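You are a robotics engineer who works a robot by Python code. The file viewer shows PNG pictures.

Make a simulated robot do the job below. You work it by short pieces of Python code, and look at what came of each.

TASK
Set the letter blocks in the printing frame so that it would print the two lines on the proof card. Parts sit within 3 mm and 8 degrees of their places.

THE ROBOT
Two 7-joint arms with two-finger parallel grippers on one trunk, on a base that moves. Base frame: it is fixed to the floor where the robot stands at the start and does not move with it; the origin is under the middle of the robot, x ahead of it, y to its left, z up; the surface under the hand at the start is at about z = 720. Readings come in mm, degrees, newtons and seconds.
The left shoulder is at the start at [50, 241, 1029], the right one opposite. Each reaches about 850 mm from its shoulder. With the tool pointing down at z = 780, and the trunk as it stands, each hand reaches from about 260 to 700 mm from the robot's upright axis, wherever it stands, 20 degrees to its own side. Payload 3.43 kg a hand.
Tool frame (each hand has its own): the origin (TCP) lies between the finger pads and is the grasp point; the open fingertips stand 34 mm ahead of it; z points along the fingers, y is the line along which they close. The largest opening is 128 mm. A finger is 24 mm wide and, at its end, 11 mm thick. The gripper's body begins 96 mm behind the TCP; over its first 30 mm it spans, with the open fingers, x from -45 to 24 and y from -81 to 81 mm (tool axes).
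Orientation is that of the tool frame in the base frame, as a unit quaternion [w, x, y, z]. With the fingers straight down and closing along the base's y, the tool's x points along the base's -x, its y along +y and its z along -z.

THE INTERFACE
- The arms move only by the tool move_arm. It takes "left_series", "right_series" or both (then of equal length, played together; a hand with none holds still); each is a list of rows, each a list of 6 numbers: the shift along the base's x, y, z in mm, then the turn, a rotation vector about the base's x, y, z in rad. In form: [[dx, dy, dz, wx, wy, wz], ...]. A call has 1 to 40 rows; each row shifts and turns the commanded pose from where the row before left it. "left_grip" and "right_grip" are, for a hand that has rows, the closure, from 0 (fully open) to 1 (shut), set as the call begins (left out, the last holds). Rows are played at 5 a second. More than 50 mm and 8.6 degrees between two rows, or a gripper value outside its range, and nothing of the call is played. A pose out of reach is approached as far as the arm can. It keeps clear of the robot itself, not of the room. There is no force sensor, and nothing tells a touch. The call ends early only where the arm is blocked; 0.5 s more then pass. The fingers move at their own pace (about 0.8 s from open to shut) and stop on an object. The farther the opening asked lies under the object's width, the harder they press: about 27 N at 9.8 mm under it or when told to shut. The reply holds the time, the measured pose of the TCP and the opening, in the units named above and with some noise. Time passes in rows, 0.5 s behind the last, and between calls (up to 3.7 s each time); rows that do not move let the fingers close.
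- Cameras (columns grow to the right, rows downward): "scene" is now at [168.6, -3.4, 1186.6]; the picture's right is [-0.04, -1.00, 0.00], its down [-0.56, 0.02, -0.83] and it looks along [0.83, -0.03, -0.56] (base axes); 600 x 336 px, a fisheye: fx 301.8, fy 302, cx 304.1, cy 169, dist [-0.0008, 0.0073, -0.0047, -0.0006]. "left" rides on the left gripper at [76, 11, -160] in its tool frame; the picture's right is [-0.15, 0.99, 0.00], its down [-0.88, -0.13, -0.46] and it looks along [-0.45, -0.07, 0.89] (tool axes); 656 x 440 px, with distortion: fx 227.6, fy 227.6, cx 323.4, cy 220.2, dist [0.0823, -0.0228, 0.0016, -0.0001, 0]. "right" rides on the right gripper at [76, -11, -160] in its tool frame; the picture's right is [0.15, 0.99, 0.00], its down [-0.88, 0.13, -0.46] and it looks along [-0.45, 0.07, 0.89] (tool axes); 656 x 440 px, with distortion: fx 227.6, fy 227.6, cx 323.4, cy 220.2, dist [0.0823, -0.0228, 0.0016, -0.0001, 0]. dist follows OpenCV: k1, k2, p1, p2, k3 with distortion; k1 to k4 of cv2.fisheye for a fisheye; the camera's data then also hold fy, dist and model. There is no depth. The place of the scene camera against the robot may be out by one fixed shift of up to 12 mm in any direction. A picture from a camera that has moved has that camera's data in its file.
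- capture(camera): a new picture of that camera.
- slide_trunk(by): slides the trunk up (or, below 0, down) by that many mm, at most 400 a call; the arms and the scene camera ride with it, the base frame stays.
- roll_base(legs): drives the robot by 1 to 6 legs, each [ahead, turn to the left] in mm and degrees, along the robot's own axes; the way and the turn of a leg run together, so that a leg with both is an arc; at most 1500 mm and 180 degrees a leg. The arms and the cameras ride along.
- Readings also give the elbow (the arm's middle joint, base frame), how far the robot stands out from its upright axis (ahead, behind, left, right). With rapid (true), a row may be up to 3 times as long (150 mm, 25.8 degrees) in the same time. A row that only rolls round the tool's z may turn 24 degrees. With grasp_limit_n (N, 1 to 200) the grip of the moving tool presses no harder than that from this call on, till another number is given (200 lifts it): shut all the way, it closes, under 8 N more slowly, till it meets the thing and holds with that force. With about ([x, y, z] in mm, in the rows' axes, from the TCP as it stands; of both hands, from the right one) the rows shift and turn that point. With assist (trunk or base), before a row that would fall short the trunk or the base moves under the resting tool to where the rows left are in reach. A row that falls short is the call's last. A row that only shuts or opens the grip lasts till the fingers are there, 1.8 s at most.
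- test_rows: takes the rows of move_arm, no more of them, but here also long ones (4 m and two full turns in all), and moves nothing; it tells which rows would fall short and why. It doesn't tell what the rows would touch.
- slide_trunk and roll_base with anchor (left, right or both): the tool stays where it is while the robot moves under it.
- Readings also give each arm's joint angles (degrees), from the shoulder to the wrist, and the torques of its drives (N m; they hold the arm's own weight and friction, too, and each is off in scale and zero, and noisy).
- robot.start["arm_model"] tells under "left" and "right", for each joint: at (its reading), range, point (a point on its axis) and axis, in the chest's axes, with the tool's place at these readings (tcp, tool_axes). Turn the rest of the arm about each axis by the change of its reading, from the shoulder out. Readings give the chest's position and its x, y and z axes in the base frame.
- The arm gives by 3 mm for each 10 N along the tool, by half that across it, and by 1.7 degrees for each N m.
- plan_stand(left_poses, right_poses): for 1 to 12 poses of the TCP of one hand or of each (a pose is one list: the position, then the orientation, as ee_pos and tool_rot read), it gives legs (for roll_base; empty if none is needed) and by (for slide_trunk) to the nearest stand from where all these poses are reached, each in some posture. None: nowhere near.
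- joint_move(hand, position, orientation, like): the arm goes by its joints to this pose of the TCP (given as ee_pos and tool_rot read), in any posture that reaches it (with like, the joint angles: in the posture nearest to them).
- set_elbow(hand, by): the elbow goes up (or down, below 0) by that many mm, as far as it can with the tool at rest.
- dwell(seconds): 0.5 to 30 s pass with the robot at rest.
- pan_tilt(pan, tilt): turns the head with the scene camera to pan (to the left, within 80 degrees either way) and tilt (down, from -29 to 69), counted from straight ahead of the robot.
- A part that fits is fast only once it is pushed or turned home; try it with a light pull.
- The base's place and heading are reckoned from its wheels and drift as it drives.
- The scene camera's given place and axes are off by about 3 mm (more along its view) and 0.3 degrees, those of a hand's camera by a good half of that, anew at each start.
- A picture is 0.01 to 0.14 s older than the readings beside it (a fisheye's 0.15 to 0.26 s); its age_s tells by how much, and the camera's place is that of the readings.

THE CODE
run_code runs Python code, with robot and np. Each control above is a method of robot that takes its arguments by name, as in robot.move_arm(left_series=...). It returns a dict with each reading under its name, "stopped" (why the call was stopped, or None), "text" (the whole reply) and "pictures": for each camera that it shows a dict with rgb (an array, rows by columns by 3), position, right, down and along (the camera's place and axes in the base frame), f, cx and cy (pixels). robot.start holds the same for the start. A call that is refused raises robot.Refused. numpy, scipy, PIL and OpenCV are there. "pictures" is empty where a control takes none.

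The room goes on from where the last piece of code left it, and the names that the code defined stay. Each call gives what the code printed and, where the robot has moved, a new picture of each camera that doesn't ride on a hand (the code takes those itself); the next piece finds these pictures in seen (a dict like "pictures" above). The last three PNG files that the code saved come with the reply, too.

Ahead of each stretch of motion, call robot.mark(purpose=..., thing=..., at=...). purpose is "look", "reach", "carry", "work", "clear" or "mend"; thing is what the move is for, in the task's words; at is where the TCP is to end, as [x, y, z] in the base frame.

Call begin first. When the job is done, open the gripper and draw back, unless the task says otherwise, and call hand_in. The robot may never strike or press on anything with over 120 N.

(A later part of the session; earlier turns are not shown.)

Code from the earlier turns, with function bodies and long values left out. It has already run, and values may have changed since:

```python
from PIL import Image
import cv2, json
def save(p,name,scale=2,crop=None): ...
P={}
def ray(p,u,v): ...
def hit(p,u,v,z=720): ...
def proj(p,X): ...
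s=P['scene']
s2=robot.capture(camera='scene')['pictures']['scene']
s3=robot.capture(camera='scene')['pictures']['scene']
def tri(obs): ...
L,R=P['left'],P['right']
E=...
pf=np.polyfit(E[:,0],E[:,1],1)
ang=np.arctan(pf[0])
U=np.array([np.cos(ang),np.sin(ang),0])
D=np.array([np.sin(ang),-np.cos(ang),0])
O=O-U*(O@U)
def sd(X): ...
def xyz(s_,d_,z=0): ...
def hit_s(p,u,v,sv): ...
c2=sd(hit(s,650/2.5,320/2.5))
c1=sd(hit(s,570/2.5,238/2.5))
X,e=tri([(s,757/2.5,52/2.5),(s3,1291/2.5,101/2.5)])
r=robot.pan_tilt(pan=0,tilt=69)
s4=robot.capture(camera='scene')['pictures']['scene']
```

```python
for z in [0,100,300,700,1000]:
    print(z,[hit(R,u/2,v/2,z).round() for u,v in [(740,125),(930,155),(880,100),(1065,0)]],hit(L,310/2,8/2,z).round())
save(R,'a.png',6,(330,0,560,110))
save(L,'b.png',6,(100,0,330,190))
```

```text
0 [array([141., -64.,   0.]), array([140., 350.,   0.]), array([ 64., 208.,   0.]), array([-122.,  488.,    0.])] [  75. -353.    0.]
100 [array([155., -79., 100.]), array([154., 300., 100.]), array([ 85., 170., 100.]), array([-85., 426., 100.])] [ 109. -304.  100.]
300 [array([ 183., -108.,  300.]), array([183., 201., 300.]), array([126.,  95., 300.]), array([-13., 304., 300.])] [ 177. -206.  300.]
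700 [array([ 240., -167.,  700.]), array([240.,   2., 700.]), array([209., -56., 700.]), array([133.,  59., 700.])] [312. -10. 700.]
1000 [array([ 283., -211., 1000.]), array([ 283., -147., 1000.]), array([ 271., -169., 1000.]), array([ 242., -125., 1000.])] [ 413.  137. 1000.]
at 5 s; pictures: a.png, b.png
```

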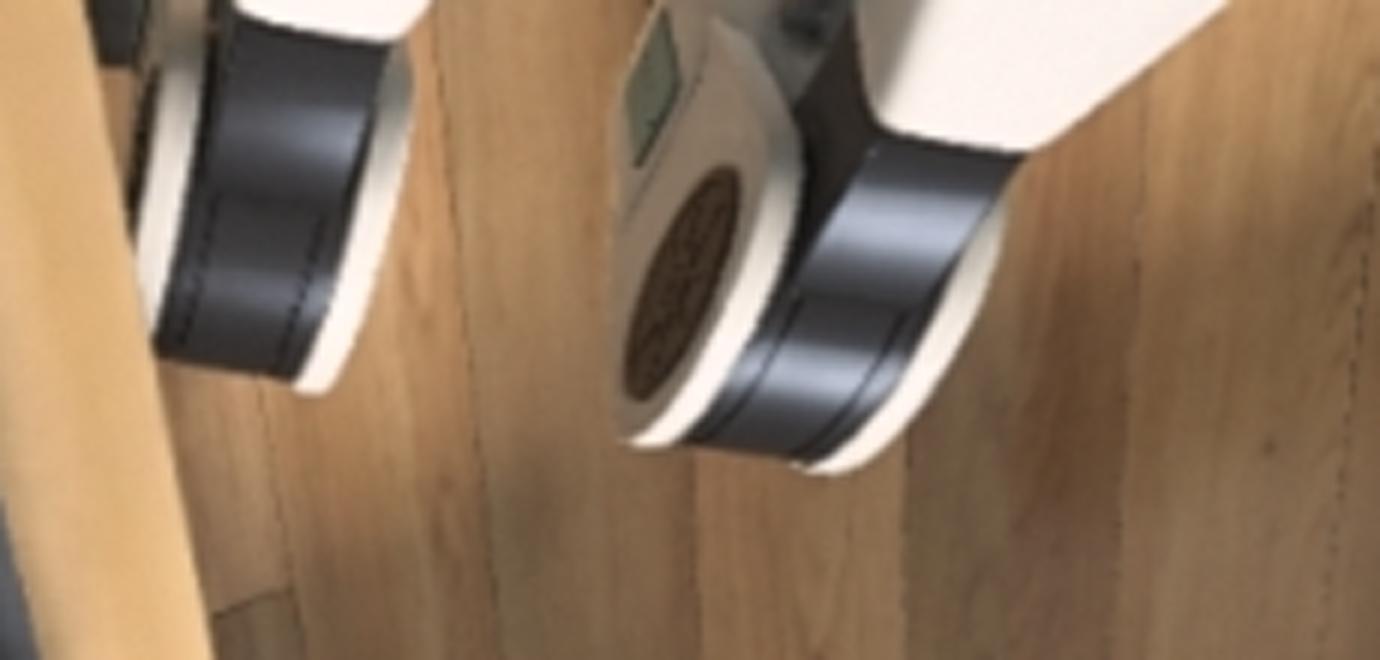

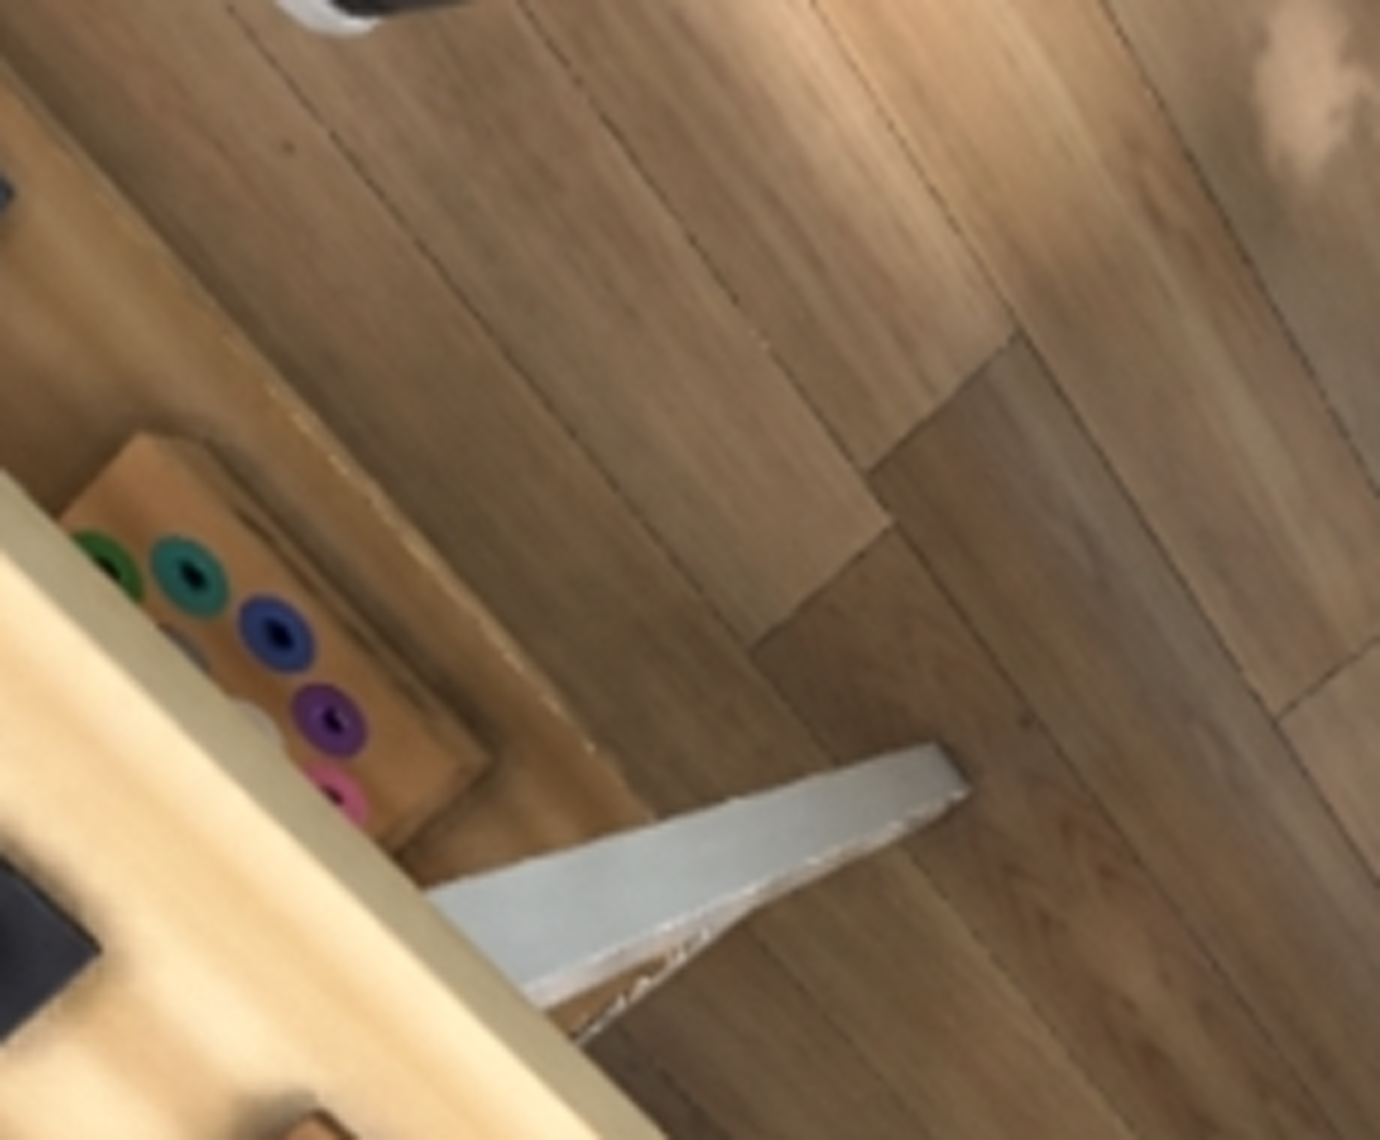

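```python
from scipy.spatial.transform import Rotation as Rot
from scipy.optimize import least_squares
AM=robot.start['arm_model']
def rod(a,t):
    K=np.array([[0,-a[2],a[1]],[a[2],0,-a[0]],[-a[1],a[0],0]]);return np.eye(3)+np.sin(t)*K+(1-np.cos(t))*K@K
MOD={}
for h in ['left','right']:
    m=AM[h];ax=np.array(m['axis']);ax/=np.linalg.norm(ax,axis=1)[:,None]
    MOD[h]=dict(at=np.array(m['at']),rng=np.array(m['range']),pt=np.array(m['point']),ax=ax,tcp=np.array(m['tcp']),R=np.array(m['tool_axes']).T)
def fk(h,q):
    m=MOD[h];Rm=np.eye(3);t=np.zeros(3);pts=[];axs=[]
    for i in range(7):
        pts.append(Rm@m['pt'][i]+t);axs.append(Rm@m['ax'][i])
        Ri=rod(m['ax'][i],np.radians(q[i]-m['at'][i]));ti=m['pt'][i]-Ri@m['pt'][i]
        t=Rm@ti+t;Rm=Rm@Ri
    return Rm@m['tcp']+t,Rm@m['R'],np.array(pts),np.array(axs)
for h in MOD:
    p,Rm,pts,axs=fk(h,np.zeros(7));print(h,p.round(),Rm.round(2),pts.round(),axs.round(2))
def jac(p,pts,axs): return np.vstack([np.cross(axs,p-pts).T,axs.T*200])
def ik(h,p,Rt,q0,it=100,mar=3):
    m=MOD[h];q=np.array(q0,float);lo=m['rng'][:,0]+mar;hi=m['rng'][:,1]-mar
    for k in range(it):
        pp,Rm,pts,axs=fk(h,q)
        e=np.r_[p-pp,200*Rot.from_matrix(Rt@Rm.T).as_rotvec()]
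        if np.linalg.norm(e)<0.2: return q,True
        J=jac(pp,pts,axs);w=np.ones(7)
        for _ in range(3):
            Jw=J*w;dq=np.degrees(w*(Jw.T@np.linalg.solve(Jw@Jw.T+100*np.eye(6),e)))
            bad=((q<=lo+1e-6)&(dq<0))|((q>=hi-1e-6)&(dq>0))
            if not bad.any(): break
            w[bad]=0
        dq*=min(1,15/max(1e-9,abs(dq).max()));q=np.clip(q+dq,lo,hi)
    return q,False
def Rdown(yaw):
    return Rot.from_euler('z',yaw,degrees=True).as_matrix()@np.diag([-1.,1,-1])
rng=np.random.default_rng(0)
def sols(h,p,Rt,n=40):
    out=[]
    for k in range(n):
        q0=rng.uniform(MOD[h]['rng'][:,0],MOD[h]['rng'][:,1])
        q,ok=ik(h,p,Rt,q0,60)
        if ok: out.append((q,fk(h,q)[2][3]))
    return out
for pos in [(50,-740,-415),(250,-740,-415),(-150,-740,-415),(350,-340,-415)]:
    print(pos)
    for q,e in sorted(sols('right',np.array(pos,float),Rdown(-90),25),key=lambda a:-a[1][2])[:8]: print(q.round(),e.round())
```

```text
left [  50.  241. -846.] [[-1.  0.  0.]
 [ 0.  1. -0.]
 [-0. -0. -1.]] [[  50.  177.    0.]
 [  50.  241.    0.]
 [  50.  241.  -93.]
 [  70.  241. -310.]
 [  50.  241. -406.]
 [  50.  241. -610.]
 [  50.  241. -665.]] [[ 0. -1.  0.]
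 [ 1.  0. -0.]
 [ 0.  0.  1.]
 [ 0. -1.  0.]
 [-0.  0.  1.]
 [ 0. -1.  0.]
 [-0.  0.  1.]]
right [  50. -241. -846.] [[-1. -0.  0.]
 [-0.  1.  0.]
 [-0.  0. -1.]] [[  50. -177.    0.]
 [  50. -241.    0.]
 [  50. -241.  -93.]
 [  70. -241. -310.]
 [  50. -241. -406.]
 [  50. -241. -610.]
 [  50. -241. -665.]] [[ 0. -1.  0.]
 [-1.  0.  0.]
 [ 0. -0. -1.]
 [ 0. -1.  0.]
 [ 0. -0. -1.]
 [ 0. -1.  0.]
 [ 0.  0. -1.]]
(50, -740, -415)
[153.  76. 106.  67.  19.  37. 169.] [  81. -546.   49.]
[  27.  104. -106.   67.  -19.   37. -169.] [  19. -546.   49.]
[153.  76. 106.  67.  19.  37. 169.] [  81. -546.   49.]
[ 150.   76.  108.   67. -159.  -37.  -12.] [  84. -546.   48.]
[-61. 109. -57.  67.  46.  43. 155.] [ 129. -540.   31.]
[  63.  109. -123.   67.  -48.   44. -154.] [ -32. -539.   29.]
[  76.  112. -127.   67.  -59.   48. -149.] [ -53. -534.   14.]
[  96.   65.  128.   67. -113.  -52.  -33.] [ 167. -529.    0.]
(250, -740, -415)
[  95.   86. -144.   52.  -55.   54. -136.] [  87. -549.  -13.]
[  95.   85. -144.   52.  126.  -54.   44.] [  88. -549.  -13.]
[  88.   86. -134.   52.  123.  -55.   45.] [  85. -549.  -16.]
[  60.   87. -103.   52.  119.  -57.   46.] [  78. -550.  -22.]
[ -12.   67.   17.   52. -110.   79. -132.] [  45. -529. -117.]
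[ 61.  38. 104.  52. -70. -79.  -4.] [ 252. -446. -117.]
[ 56.  37.  99.  52. -62. -83.  -2.] [ 245. -443. -133.]
[  8.  49.  44.  52.  27. -95.  34.] [  90. -486. -187.]
(-150, -740, -415)
[  85.  126. -144.   52.  137.  -51.   -3.] [-122. -500.   -1.]
[ 85.  95. 144.  52.  54.  54. 136.] [  12. -549.  -13.]
[ 85.  95. 144.  52.  54.  54. 136.] [  12. -549.  -13.]
[110.  93. 114.  52.  60.  56. 134.] [  20. -550.  -20.]
[-56.  87. -82.  52.  62.  57. 134.] [  22. -550.  -22.]
[147.  93.  74.  52.  64.  58. 133.] [  26. -550.  -27.]
[ 162.   93.   57.   52. -113.  -59.  -47.] [  28. -550.  -30.]
[162.  93.  56.  52.  67.  59. 133.] [  29. -550.  -30.]
(350, -340, -415)
[-62. 144.   5. 115.  89. -21. 151.] [ 281. -422.  102.]
[-62. 144.   5. 115.  89. -21. 151.] [ 281. -422.  102.]
[-63. 136.  11. 115. -95.  28. -30.] [ 261. -452.   86.]
[103. -20. 144. 115. -80. -40.  -3.] [ 342. -149.   53.]
[103. -20. 144. 115. -80. -40.  -3.] [ 342. -148.   52.]
[ 103.   63. -144.  115. -104.   50.  -36.] [ 202. -511.   19.]
[  89.   69. -125.  115.   73.  -58.  141.] [ 178. -524.  -14.]
[  89.   69. -125.  115. -107.   58.  -39.] [ 178. -524.  -14.]
at 5 s; pictures: none, as the robot has not moved
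```

```python
ST=dict(robot.start); ST.update({k:v for k,v in r.items() if k not in('pictures','text')})
def upd(r):
    ST.update({k:v for k,v in r.items() if k not in('pictures','text')});return r
def q2R(q): return Rot.from_quat([q[1],q[2],q[3],q[0]]).as_matrix()
def R2q(Rm): q=Rot.from_matrix(Rm).as_quat();return [q[3],q[0],q[1],q[2]]
def pose(h='right'): return np.array(ST[h+'_ee_pos'],float),q2R(ST[h+'_tool_rot'])
def yawof(Rm): return np.degrees(np.arctan2(-Rm[0,1],Rm[1,1]))
def brief(r=None,h='right'):
    p,Rm=pose(h)
    print('t',ST['t'],'stop',ST.get('stopped'),h,'sd',sd(p).round(1),'yaw',round(yawof(Rm),1),'z',Rm[:,2].round(3),'w',ST[h+'_gripper_width'],'q',ST[h+'_joint angles'],'elb',sd(ST[h+'_elbow']).round(),'base',sd([*ST['robot x, y, heading'][:2],0])[:2].round(),round(ST['robot x, y, heading'][2]-np.degrees(ang),1),'chest z',ST['chest position'][2],'out',ST['stands out'])
def line_rows(p0,p1,rv,n):
    t=np.linspace(0,1,n+1);e=t-np.sin(2*np.pi*t)/(2*np.pi)*0.6
    de=np.diff(e);return [list(np.r_[(p1-p0)*x,rv*x]) for x in de]
pl,Rl=pose('left');pr,Rr=pose('right')
for tgt,yw in [((190,410,620),0),((190,410,620),40),((170,430,700),60)]:
    lr=line_rows(pl,np.array(tgt,float),np.array([0,0,np.radians(yw)]),20)
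    print(robot.test_rows(left_series=lr)['text'])
for yw in [-90,-60]:
    rr=line_rows(pr,np.array([250,-520,930.]),np.array([0,0,np.radians(yw)]),20)
    t=robot.test_rows(right_series=rr);print(t['text'],t.keys())
```

```text
every row is in reach
every row is in reach
every row is in reach
every row is in reach dict_keys(['stopped', 'text', 'every row is in reach', 'pictures'])
every row is in reach dict_keys(['stopped', 'text', 'every row is in reach', 'pictures'])
at 5 s; pictures: scene
```

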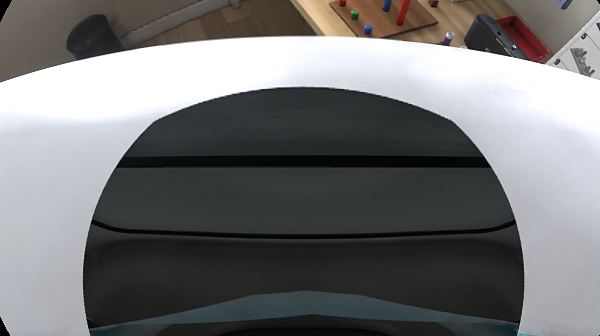

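```python
print('sharp card foot',sd(hit(s2,510/2.5,443/2.5)),sd(hit(R,368/2,355/2)),sd(hit(R,160/2,0)))
X,e=tri([(s2,488/2.5,115/2.5),(s,1457/2.5,346/2.5)]);print('sharp top',sd(X),e)
X,e=tri([(s,990/2.5,472/2.5),(L,120/2,528/2),(s3,1410/2.5,618/2.5),(s2,163/2.5,533/2.5)]);print('red pencil',sd(X),e)
X,e=tri([(s,947/2.5,438/2.5),(L,187/2,573/2),(s3,1393/2.5,563/2.5)]);print('blue pencil',sd(X),e)
X,e=tri([(s,708/2.5,304/2.5),(s3,1200/2.5,339/2.5)]);print('lead',sd(X),e)
X,e=tri([(s,1044/2.5,487/2.5),(L,183/2,560/2),(s2,237/2.5,495/2.5)]);print('block top',sd(X),e)
```

```text
sharp card foot [229.59090722 380.94037648 720.        ] [216.74747601 384.51366424 720.        ] [-56.97519721 371.28545418 720.        ]
sharp top [229.67855949 538.09824322 987.04248106] [array([0.1, 0.5]), array([ 0.2, -0.4])]
red pencil [450.85777217 158.67551749 844.81109434] [array([-0. ,  2.4]), array([-2.5,  4.7]), array([1.1, 1.6]), array([-1.7,  1.5])]
blue pencil [496.55266612 150.70180858 853.78956866] [array([-0.4,  1.2]), array([-5.1,  5.2]), array([-1.9,  1.9])]
lead [888.0749513  127.05165768 816.44377065] [array([-0.1, -0.3]), array([-0. ,  0.3])]
block top [489.8931575  294.68066651 749.87829888] [array([1.1, 1.7]), array([-1.8,  2.9]), array([-0.8,  1.5])]
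at 5 s; pictures: none, as the robot has not moved
```

```python
robot.mark(purpose="look",thing="letter blocks among the pencil parts",at=xyz(620,290,930).tolist())
lr=line_rows(pl,np.array([190,410,640.]),np.array([0,0,np.radians(30)]),18)
rr=line_rows(pr,np.array([250,-570,930.]),np.array([0,0,np.radians(-90)]),18)
print(robot.test_rows(left_series=lr,right_series=rr)['text'])
r=upd(robot.move_arm(left_series=lr,right_series=rr));brief();brief(h='left')
if not r['stopped']:
    r=upd(robot.pan_tilt(pan=-30,tilt=38))
    r=upd(robot.roll_base(legs=[[0,np.degrees(ang)-ST['robot x, y, heading'][2]],[370,0]]));brief();brief(h='left')
    PIC=[]
    def cap(c='right'):
        p=robot.capture(camera=c)['pictures'][c];PIC.append(p);p['id']=len(PIC)-1;p['cam']=c;p['st']=dict(ST);return p
    p=cap();save(p,'a.png',2);save(cap('scene'),'b.png',2.5)
```

```text
every row is in reach
t 9.4 stop None right sd [-27.7 341.7 928.8] yaw -89.8 z [ 0.004 -0.001 -1.   ] w 128.1 q [44.5, 121.5, -41.4, 104.0, -67.0, 91.6, -97.5] elb [-266.  158. 1150.] base [  -0. -282.] -26.4 chest z 1030.5 out [331.0, 280.0, 608.0, 614.0]
t 9.4 stop None left sd [ 355.2 -564.2  640.6] yaw 30.0 z [ 0.001  0.002 -1.   ] w 128.0 q [62.7, 105.6, -107.1, 134.9, 61.3, -55.3, 67.5] elb [ 234. -772. 1053.] base [  -0. -282.] -26.4 chest z 1030.5 out [331.0, 280.0, 608.0, 614.0]
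t 14.7 stop None right sd [613.5 296.3 929.3] yaw -64.3 z [ 0.001 -0.003 -1.   ] w 128.1 q [44.4, 121.5, -41.3, 104.1, -67.1, 91.6, -97.4] elb [ 320.  239. 1149.] base [ 371. -278.] -0.8 chest z 1029.6 out [332.0, 280.0, 608.0, 614.0]
t 14.7 stop None left sd [ 569.7 -688.4  639.6] yaw 55.5 z [-0.001  0.002 -1.   ] w 128.0 q [62.7, 105.6, -107.0, 134.9, 61.3, -55.2, 67.4] elb [ 368. -820. 1055.] base [ 371. -278.] -0.8 chest z 1029.6 out [332.0, 280.0, 608.0, 614.0]
at 15 s; pictures: scene, a.png, b.png
```

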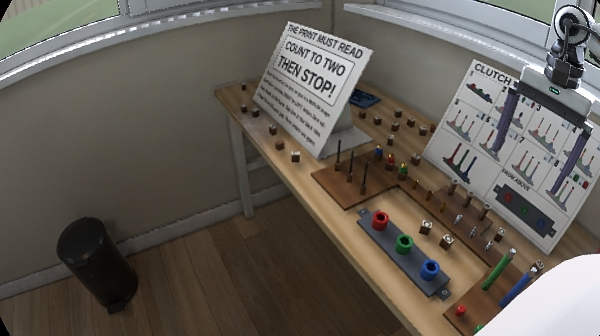

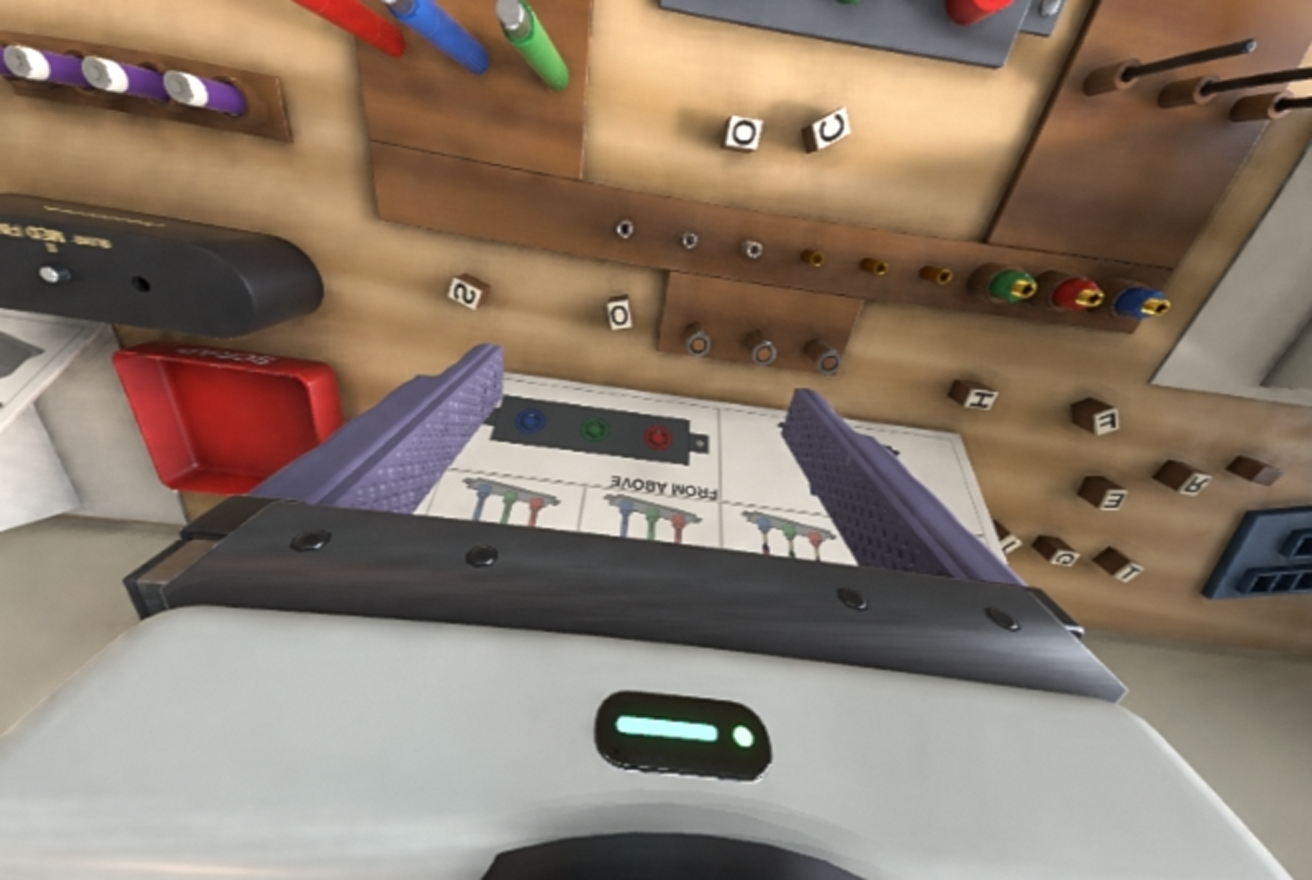

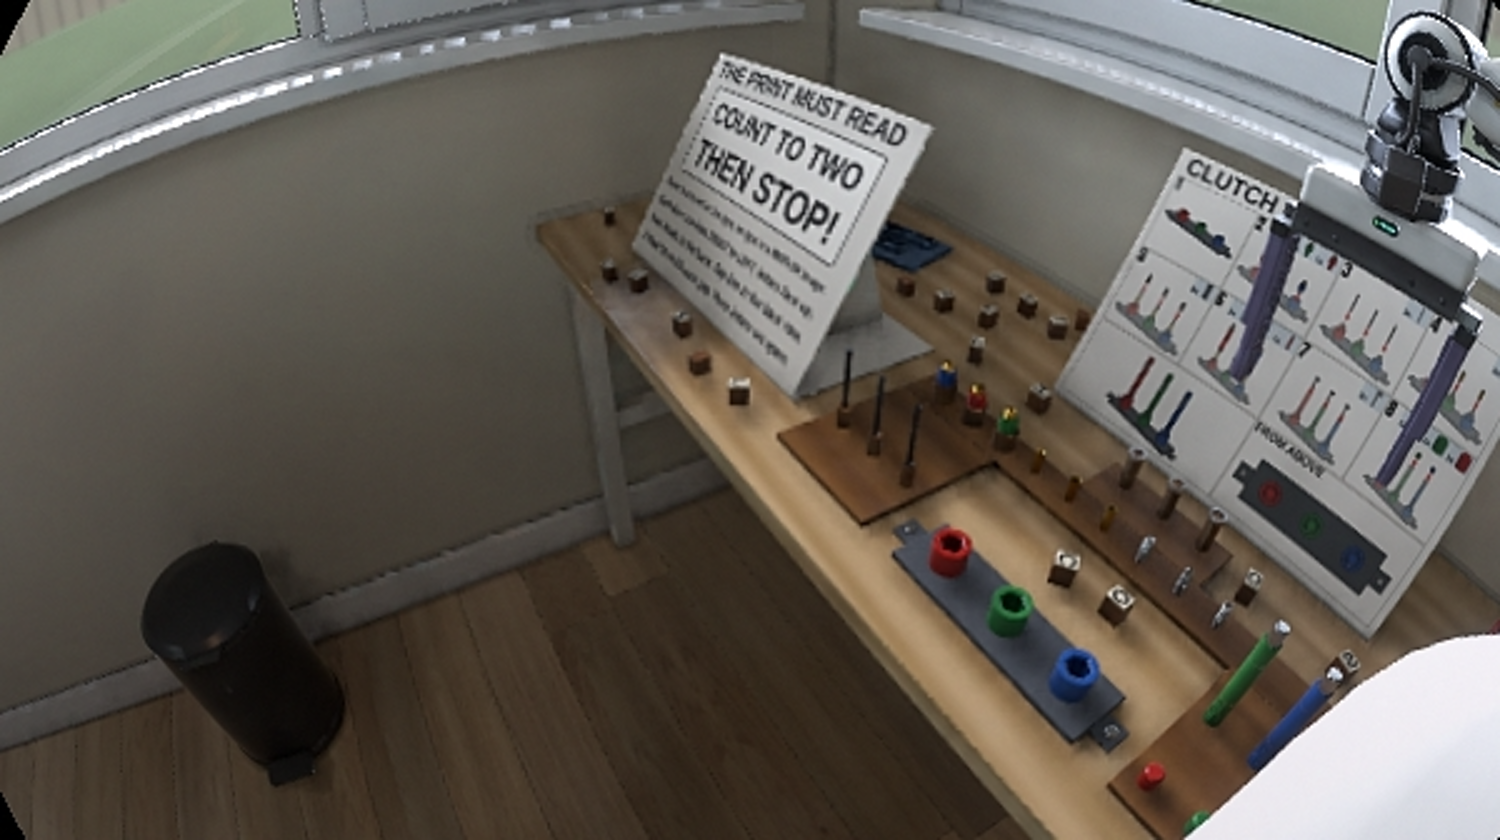

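```python
def topview(p,s0,s1,d0,d1,z,res=4):
    # view from above, s to the left?  columns: -s ... as seen by a person at the bench's front: right = -s, up = +d
    ss=np.arange(s1,s0,-1/res);dd=np.arange(d1,d0,-1/res)
    S,Dd=np.meshgrid(ss,dd);X=O+S[...,None]*U+Dd[...,None]*D;X[...,2]=z
    uv=proj(p,X.reshape(-1,3)).reshape(S.shape+(2,)).astype(np.float32)
    return cv2.remap(np.ascontiguousarray(p['rgb']),uv[...,0],uv[...,1],cv2.INTER_CUBIC)
def grid(im,s0,s1,d0,d1,res,step=50):
    im=im.copy()
    for sv in range(int(np.ceil(s0/step)*step),int(s1),step):
        x=int((s1-sv)*res);cv2.line(im,(x,0),(x,12),(255,0,0),1);cv2.putText(im,str(sv),(x+2,24),0,0.45,(255,0,0),1)
    for dv in range(int(np.ceil(d0/step)*step),int(d1),step):
        y=int((d1-dv)*res);cv2.line(im,(0,y),(12,y),(255,0,0),1);cv2.putText(im,str(dv),(14,y+4),0,0.45,(255,0,0),1)
    return im
def tv(p,name,s0,s1,d0,d1,z,res=4,step=50): Image.fromarray(grid(topview(p,s0,s1,d0,d1,z,res),s0,s1,d0,d1,res,step)).save(name)
tv(PIC[0],'a.png',460,780,140,360,748,4.5)
tv(PIC[0],'b.png',880,1350,280,580,748,3)
def cardview(p,res=3,s0=1060,s1=1500,d0=115,d1=270,z0=720,z1=991):
    Lc=np.hypot(d1-d0,z1-z0);ss=np.arange(s1,s0,-1/res);tt=np.arange(Lc+10,-10,-1/res)/Lc
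    S,T=np.meshgrid(ss,tt);X=O+S[...,None]*U+(d0+(d1-d0)*T)[...,None]*D;X[...,2]=z0+(z1-z0)*T
    uv=proj(p,X.reshape(-1,3)).reshape(S.shape+(2,)).astype(np.float32)
    return cv2.remap(np.ascontiguousarray(p['rgb']),uv[...,0],uv[...,1],cv2.INTER_CUBIC)
Image.fromarray(cardview(PIC[1])).save('c.png')
```

```text
at 15 s; pictures: a.png, b.png, c.png
```

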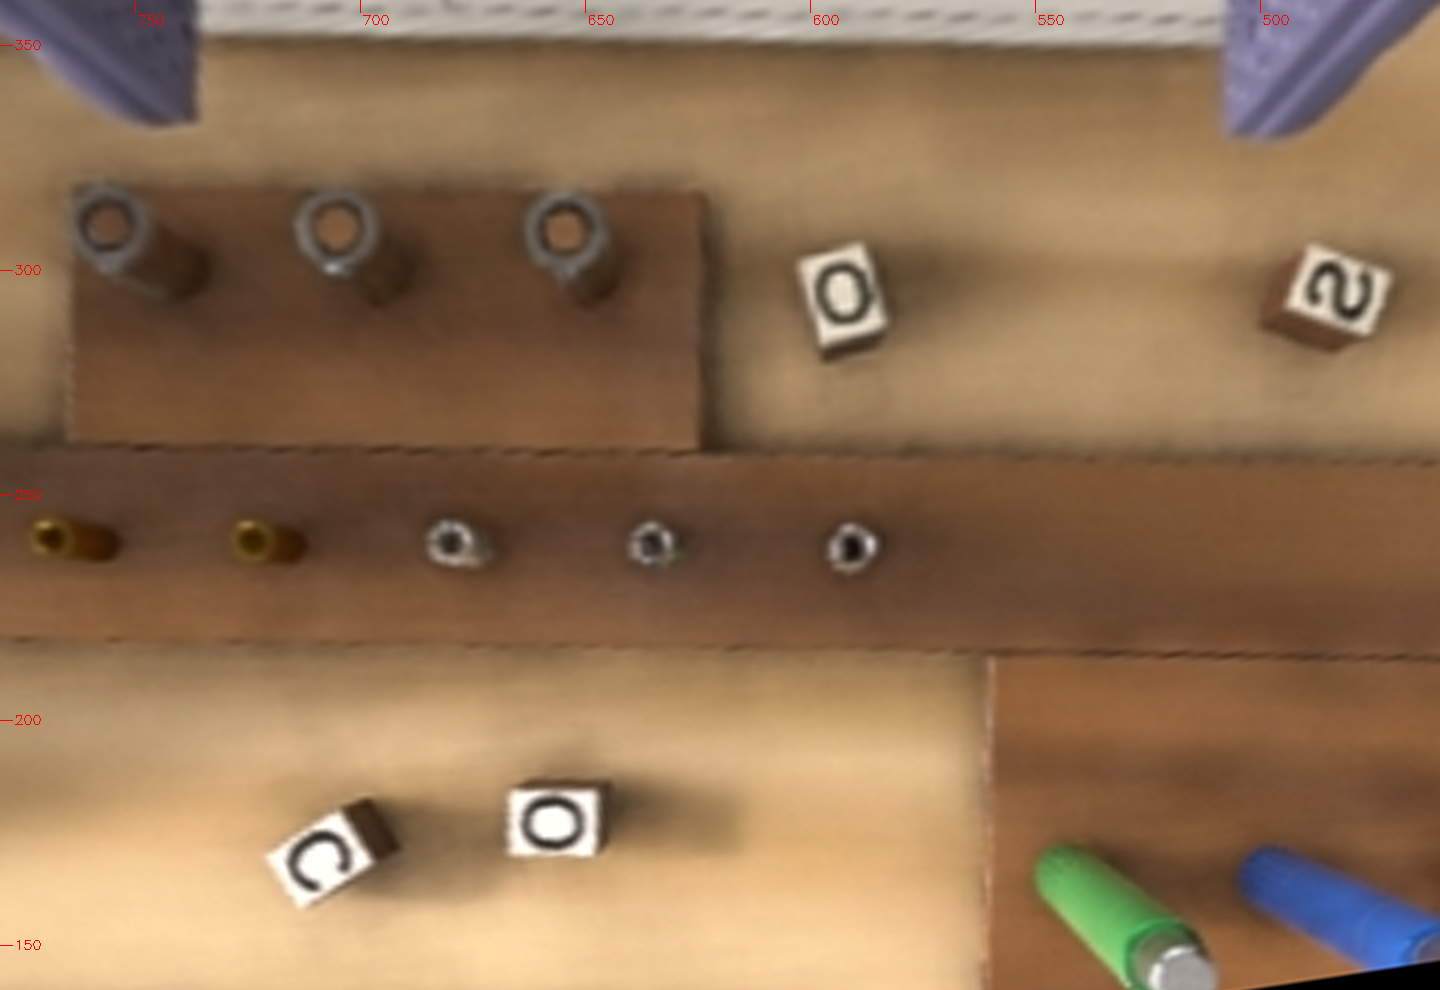

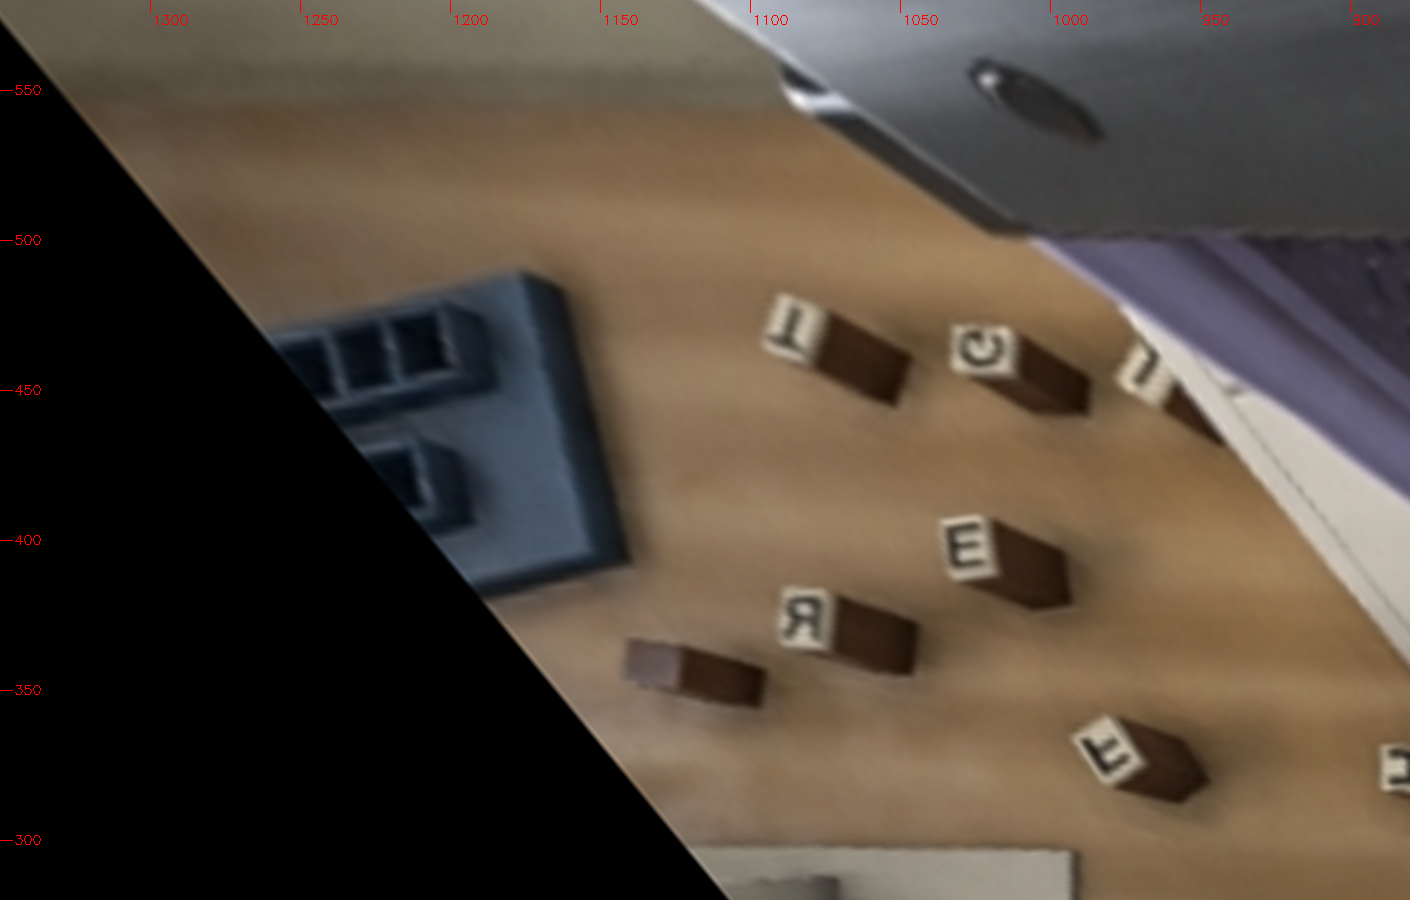

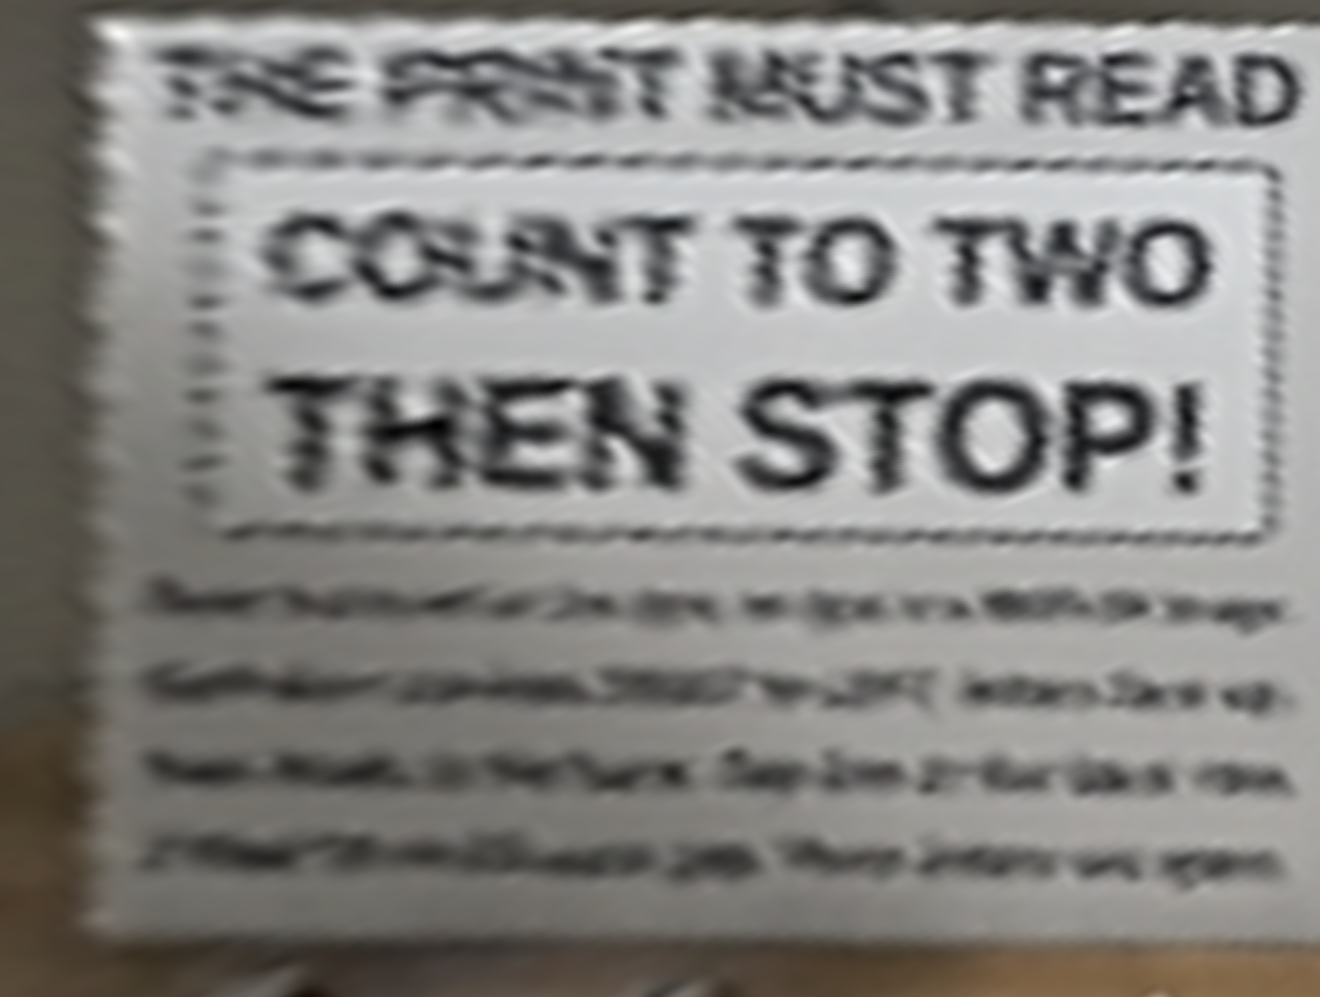

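```python
robot.mark(purpose="look",thing="letter blocks beside the printing frame",at=xyz(1020,296,1085).tolist())
r=upd(robot.slide_trunk(by=155));brief()
r=upd(robot.roll_base(legs=[[400,0]]));brief()
p=cap();save(p,'a.png',2);tv(p,'b.png',840,1560,250,600,755,2)
p=cap('scene');save(p,'c.png',2.5)
```

```text
t 17.0 stop None right sd [ 615.8  295.9 1083.7] yaw -64.3 z [ 0.003 -0.002 -1.   ] w 128.1 q [44.3, 121.4, -41.1, 103.9, -67.1, 91.8, -97.5] elb [ 321.  234. 1304.] base [ 372. -278.] -0.8 chest z 1182.3 out [332.0, 280.0, 608.0, 615.0]
t 19.6 stop None right sd [1005.9  300.  1083.2] yaw -64.5 z [ 0.002 -0.004 -1.   ] w 128.1 q [44.4, 121.5, -41.1, 104.0, -67.1, 91.8, -97.4] elb [ 713.  240. 1305.] base [ 759. -271.] -1.0 chest z 1183.7 out [331.0, 280.0, 608.0, 614.0]
at 20 s; pictures: scene, a.png, b.png, c.png
```

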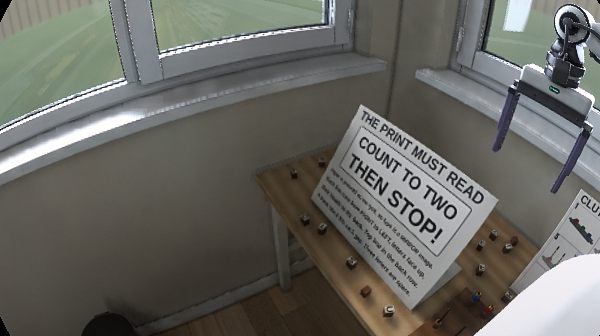

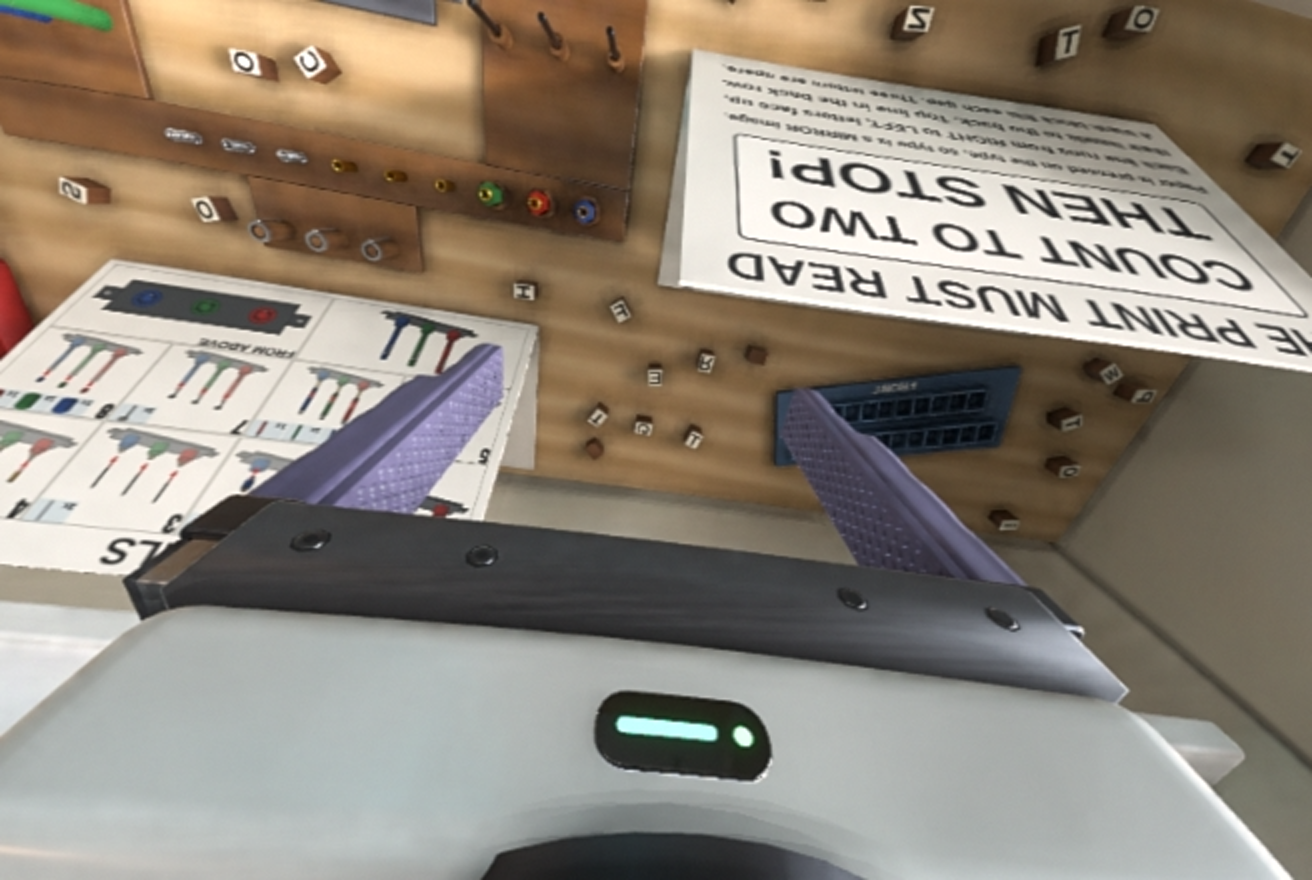

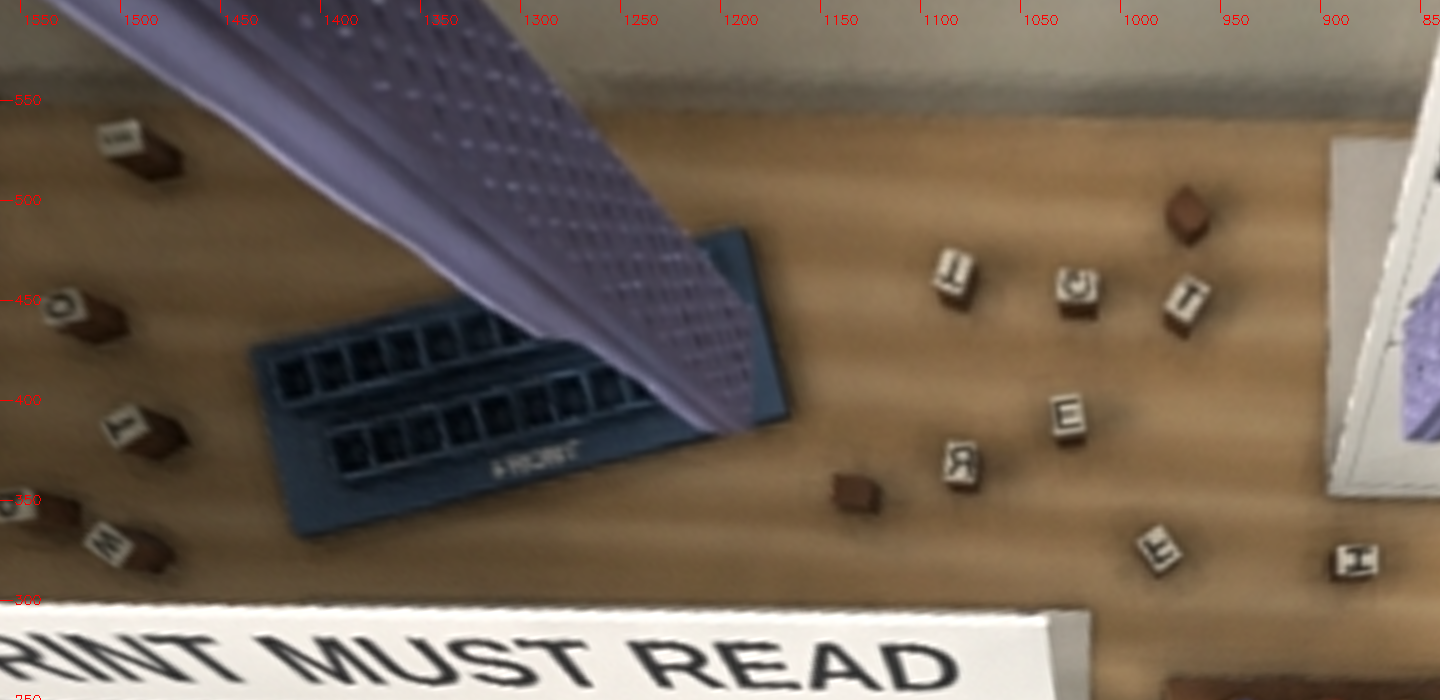

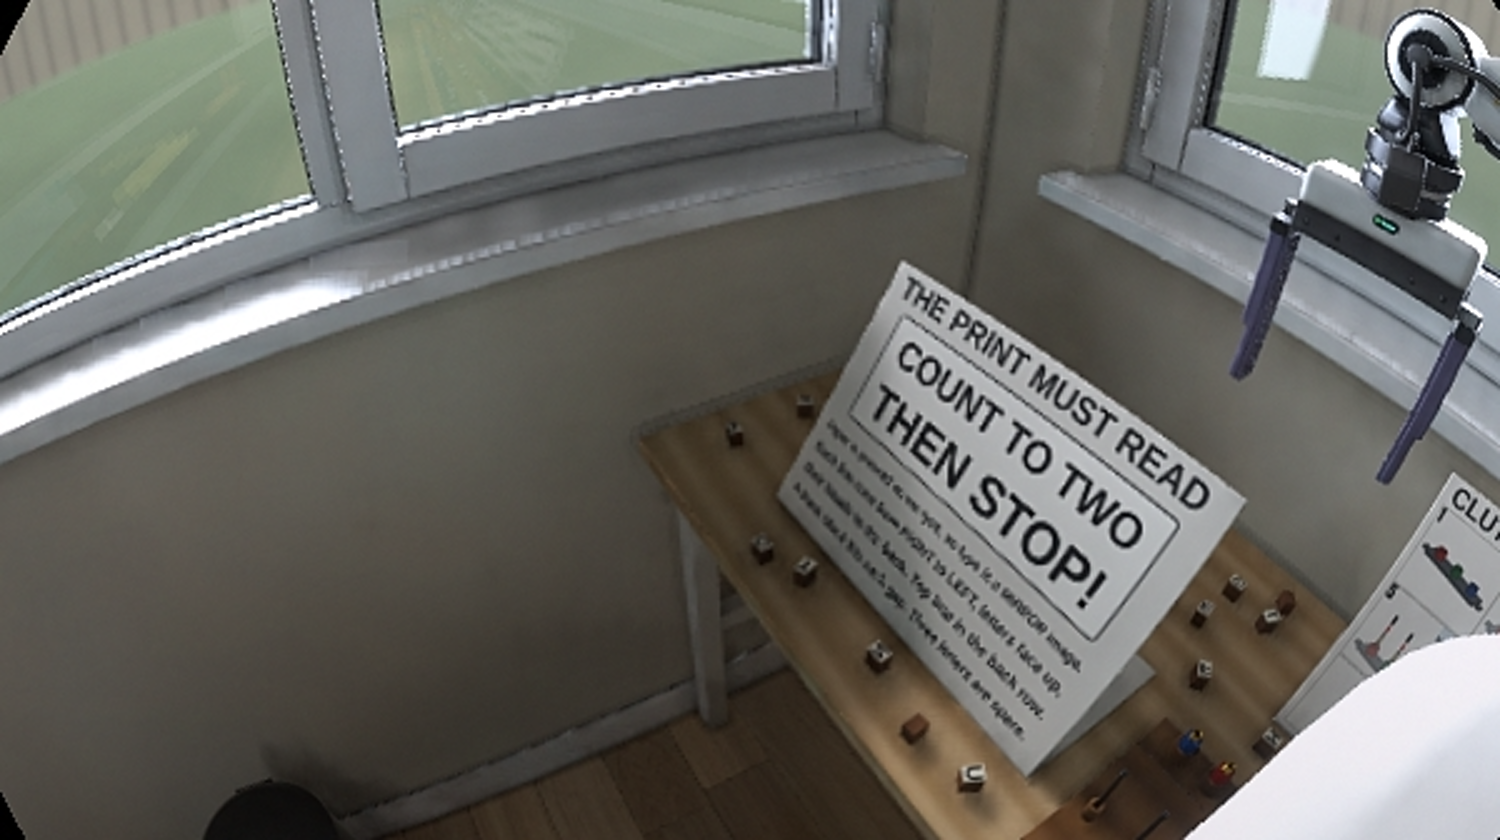

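```python
A0,A1,A2,A3=PIC
def T(name,*obs):
    X,e=tri([(p,u/k,v/k) for p,u,v,k in obs]);print(name,sd(X).round(1),e);return X
T('H top',(A0,980,400,2),(A2,523,291,2))
T('F top',(A0,1103,421,2),(A2,620,311,2))
T('E top',(A0,1113,499,2),(A2,654,377,2))
T('O top',(A0,742,133,2),(A2,243,62,2))
T('S top',(A0,464,293,2),(A2,70,188,2))
T('card foot back',(A0,1151,385,2),(A2,659,284,2))
T('clutch foot',(A0,961,434,2),(A2,538,326,2))
T('frame corner',(A0,1205,598,2),(A2,776,464,2))
T('sill end (back wall)',(A1,862,12,2.5),(A3,1041,176,2.5))
T('sill end low',(A1,860,24,2.5),(A3,1039,194,2.5))
T('sill end (end wall)',(A1,805,6,2.5),(A3,966,156,2.5))
T('card top L',(A1,722,53,2.5),(A3,902,261,2.5))
T('card top R',(A1,934,126,2.5),(A3,1246,500,2.5),(A2,680,286,2))
T('card foot R',(A1,795,396,2.5),(A3,1030,776,2.5),(A2,694,51,2))
T('card foot L',(A1,634,248,2.5),(A3,778,497,2.5),(A2,1157,123,2))
T('table corner',(A1,538,226,2.5),(A3,640,438,2.5))
T('sill end',(A3,1041,176,2.5),(A2,1243,758,2))
save(A2,'a.png',6,(440,0,656,130))
save(A2,'b.png',6,(440,160,656,300))
Image.fromarray(cardview(A3,3,1020,1470,115,270,730,995)).save('c.png')
```

```text
H top [879.7 323.4 748.3] [array([ 0.4, -1. ]), array([-0.1,  0.8])]
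F top [980.8 329.5 746.1] [array([ 0.4, -0.7]), array([-0.1,  0.6])]
E top [1026.7  396.2  748.6] [array([ 0.2, -0.5]), array([-0.1,  0.4])]
O top [656.7 176.5 747.2] [array([ 0.2, -1.2]), array([0.3, 1. ])]
S top [483.7 293.2 749.8] [array([ 0.2, -1.4]), array([-0. ,  1.2])]
card foot back [1018.8  300.6  727.6] [array([ 0.7, -1.2]), array([-0.2,  1. ])]
clutch foot [892.1 360.7 731.8] [array([ 0.2, -0.5]), array([-0.1,  0.4])]
frame corner [1200.4  501.   730.2] [array([ 0.4, -1.2]), array([-0.3,  0.9])]
sill end (back wall) [1493.   538.8 1037.2] [array([ 0.3, -0.4]), array([-0.4,  0.4])]
sill end low [1481.3  526.  1018.9] [array([ 0.2, -0.3]), array([-0.3,  0.3])]
sill end (end wall) [1590.1  497.  1037.1] [array([ 0.4, -0.4]), array([-0.5,  0.5])]
card top L [1441.   262.2  998.1] [array([ 0.2, -0.2]), array([-0.3,  0.3])]
card top R [1020.6  257.5  997.7] [array([0.8, 0. ]), array([0.8, 0.6]), array([ 3.3, -1.2])]
card foot R [1022.2  112.1  742.5] [array([0.5, 0.1]), array([0.2, 0.2]), array([ 1.1, -0.8])]
card foot L [1433.6  113.3  740.4] [array([0.4, 0.2]), array([0.5, 1.3]), array([ 4.4, -0.6])]
table corner [1632.7   27.1  727.9] [array([ 0.1, -0.1]), array([-0.2,  0.1])]
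sill end [1492.   542.1 1030.9] [array([0.1, 2.2]), array([6.1, 5.1])]
at 20 s; pictures: a.png, b.png, c.png
```

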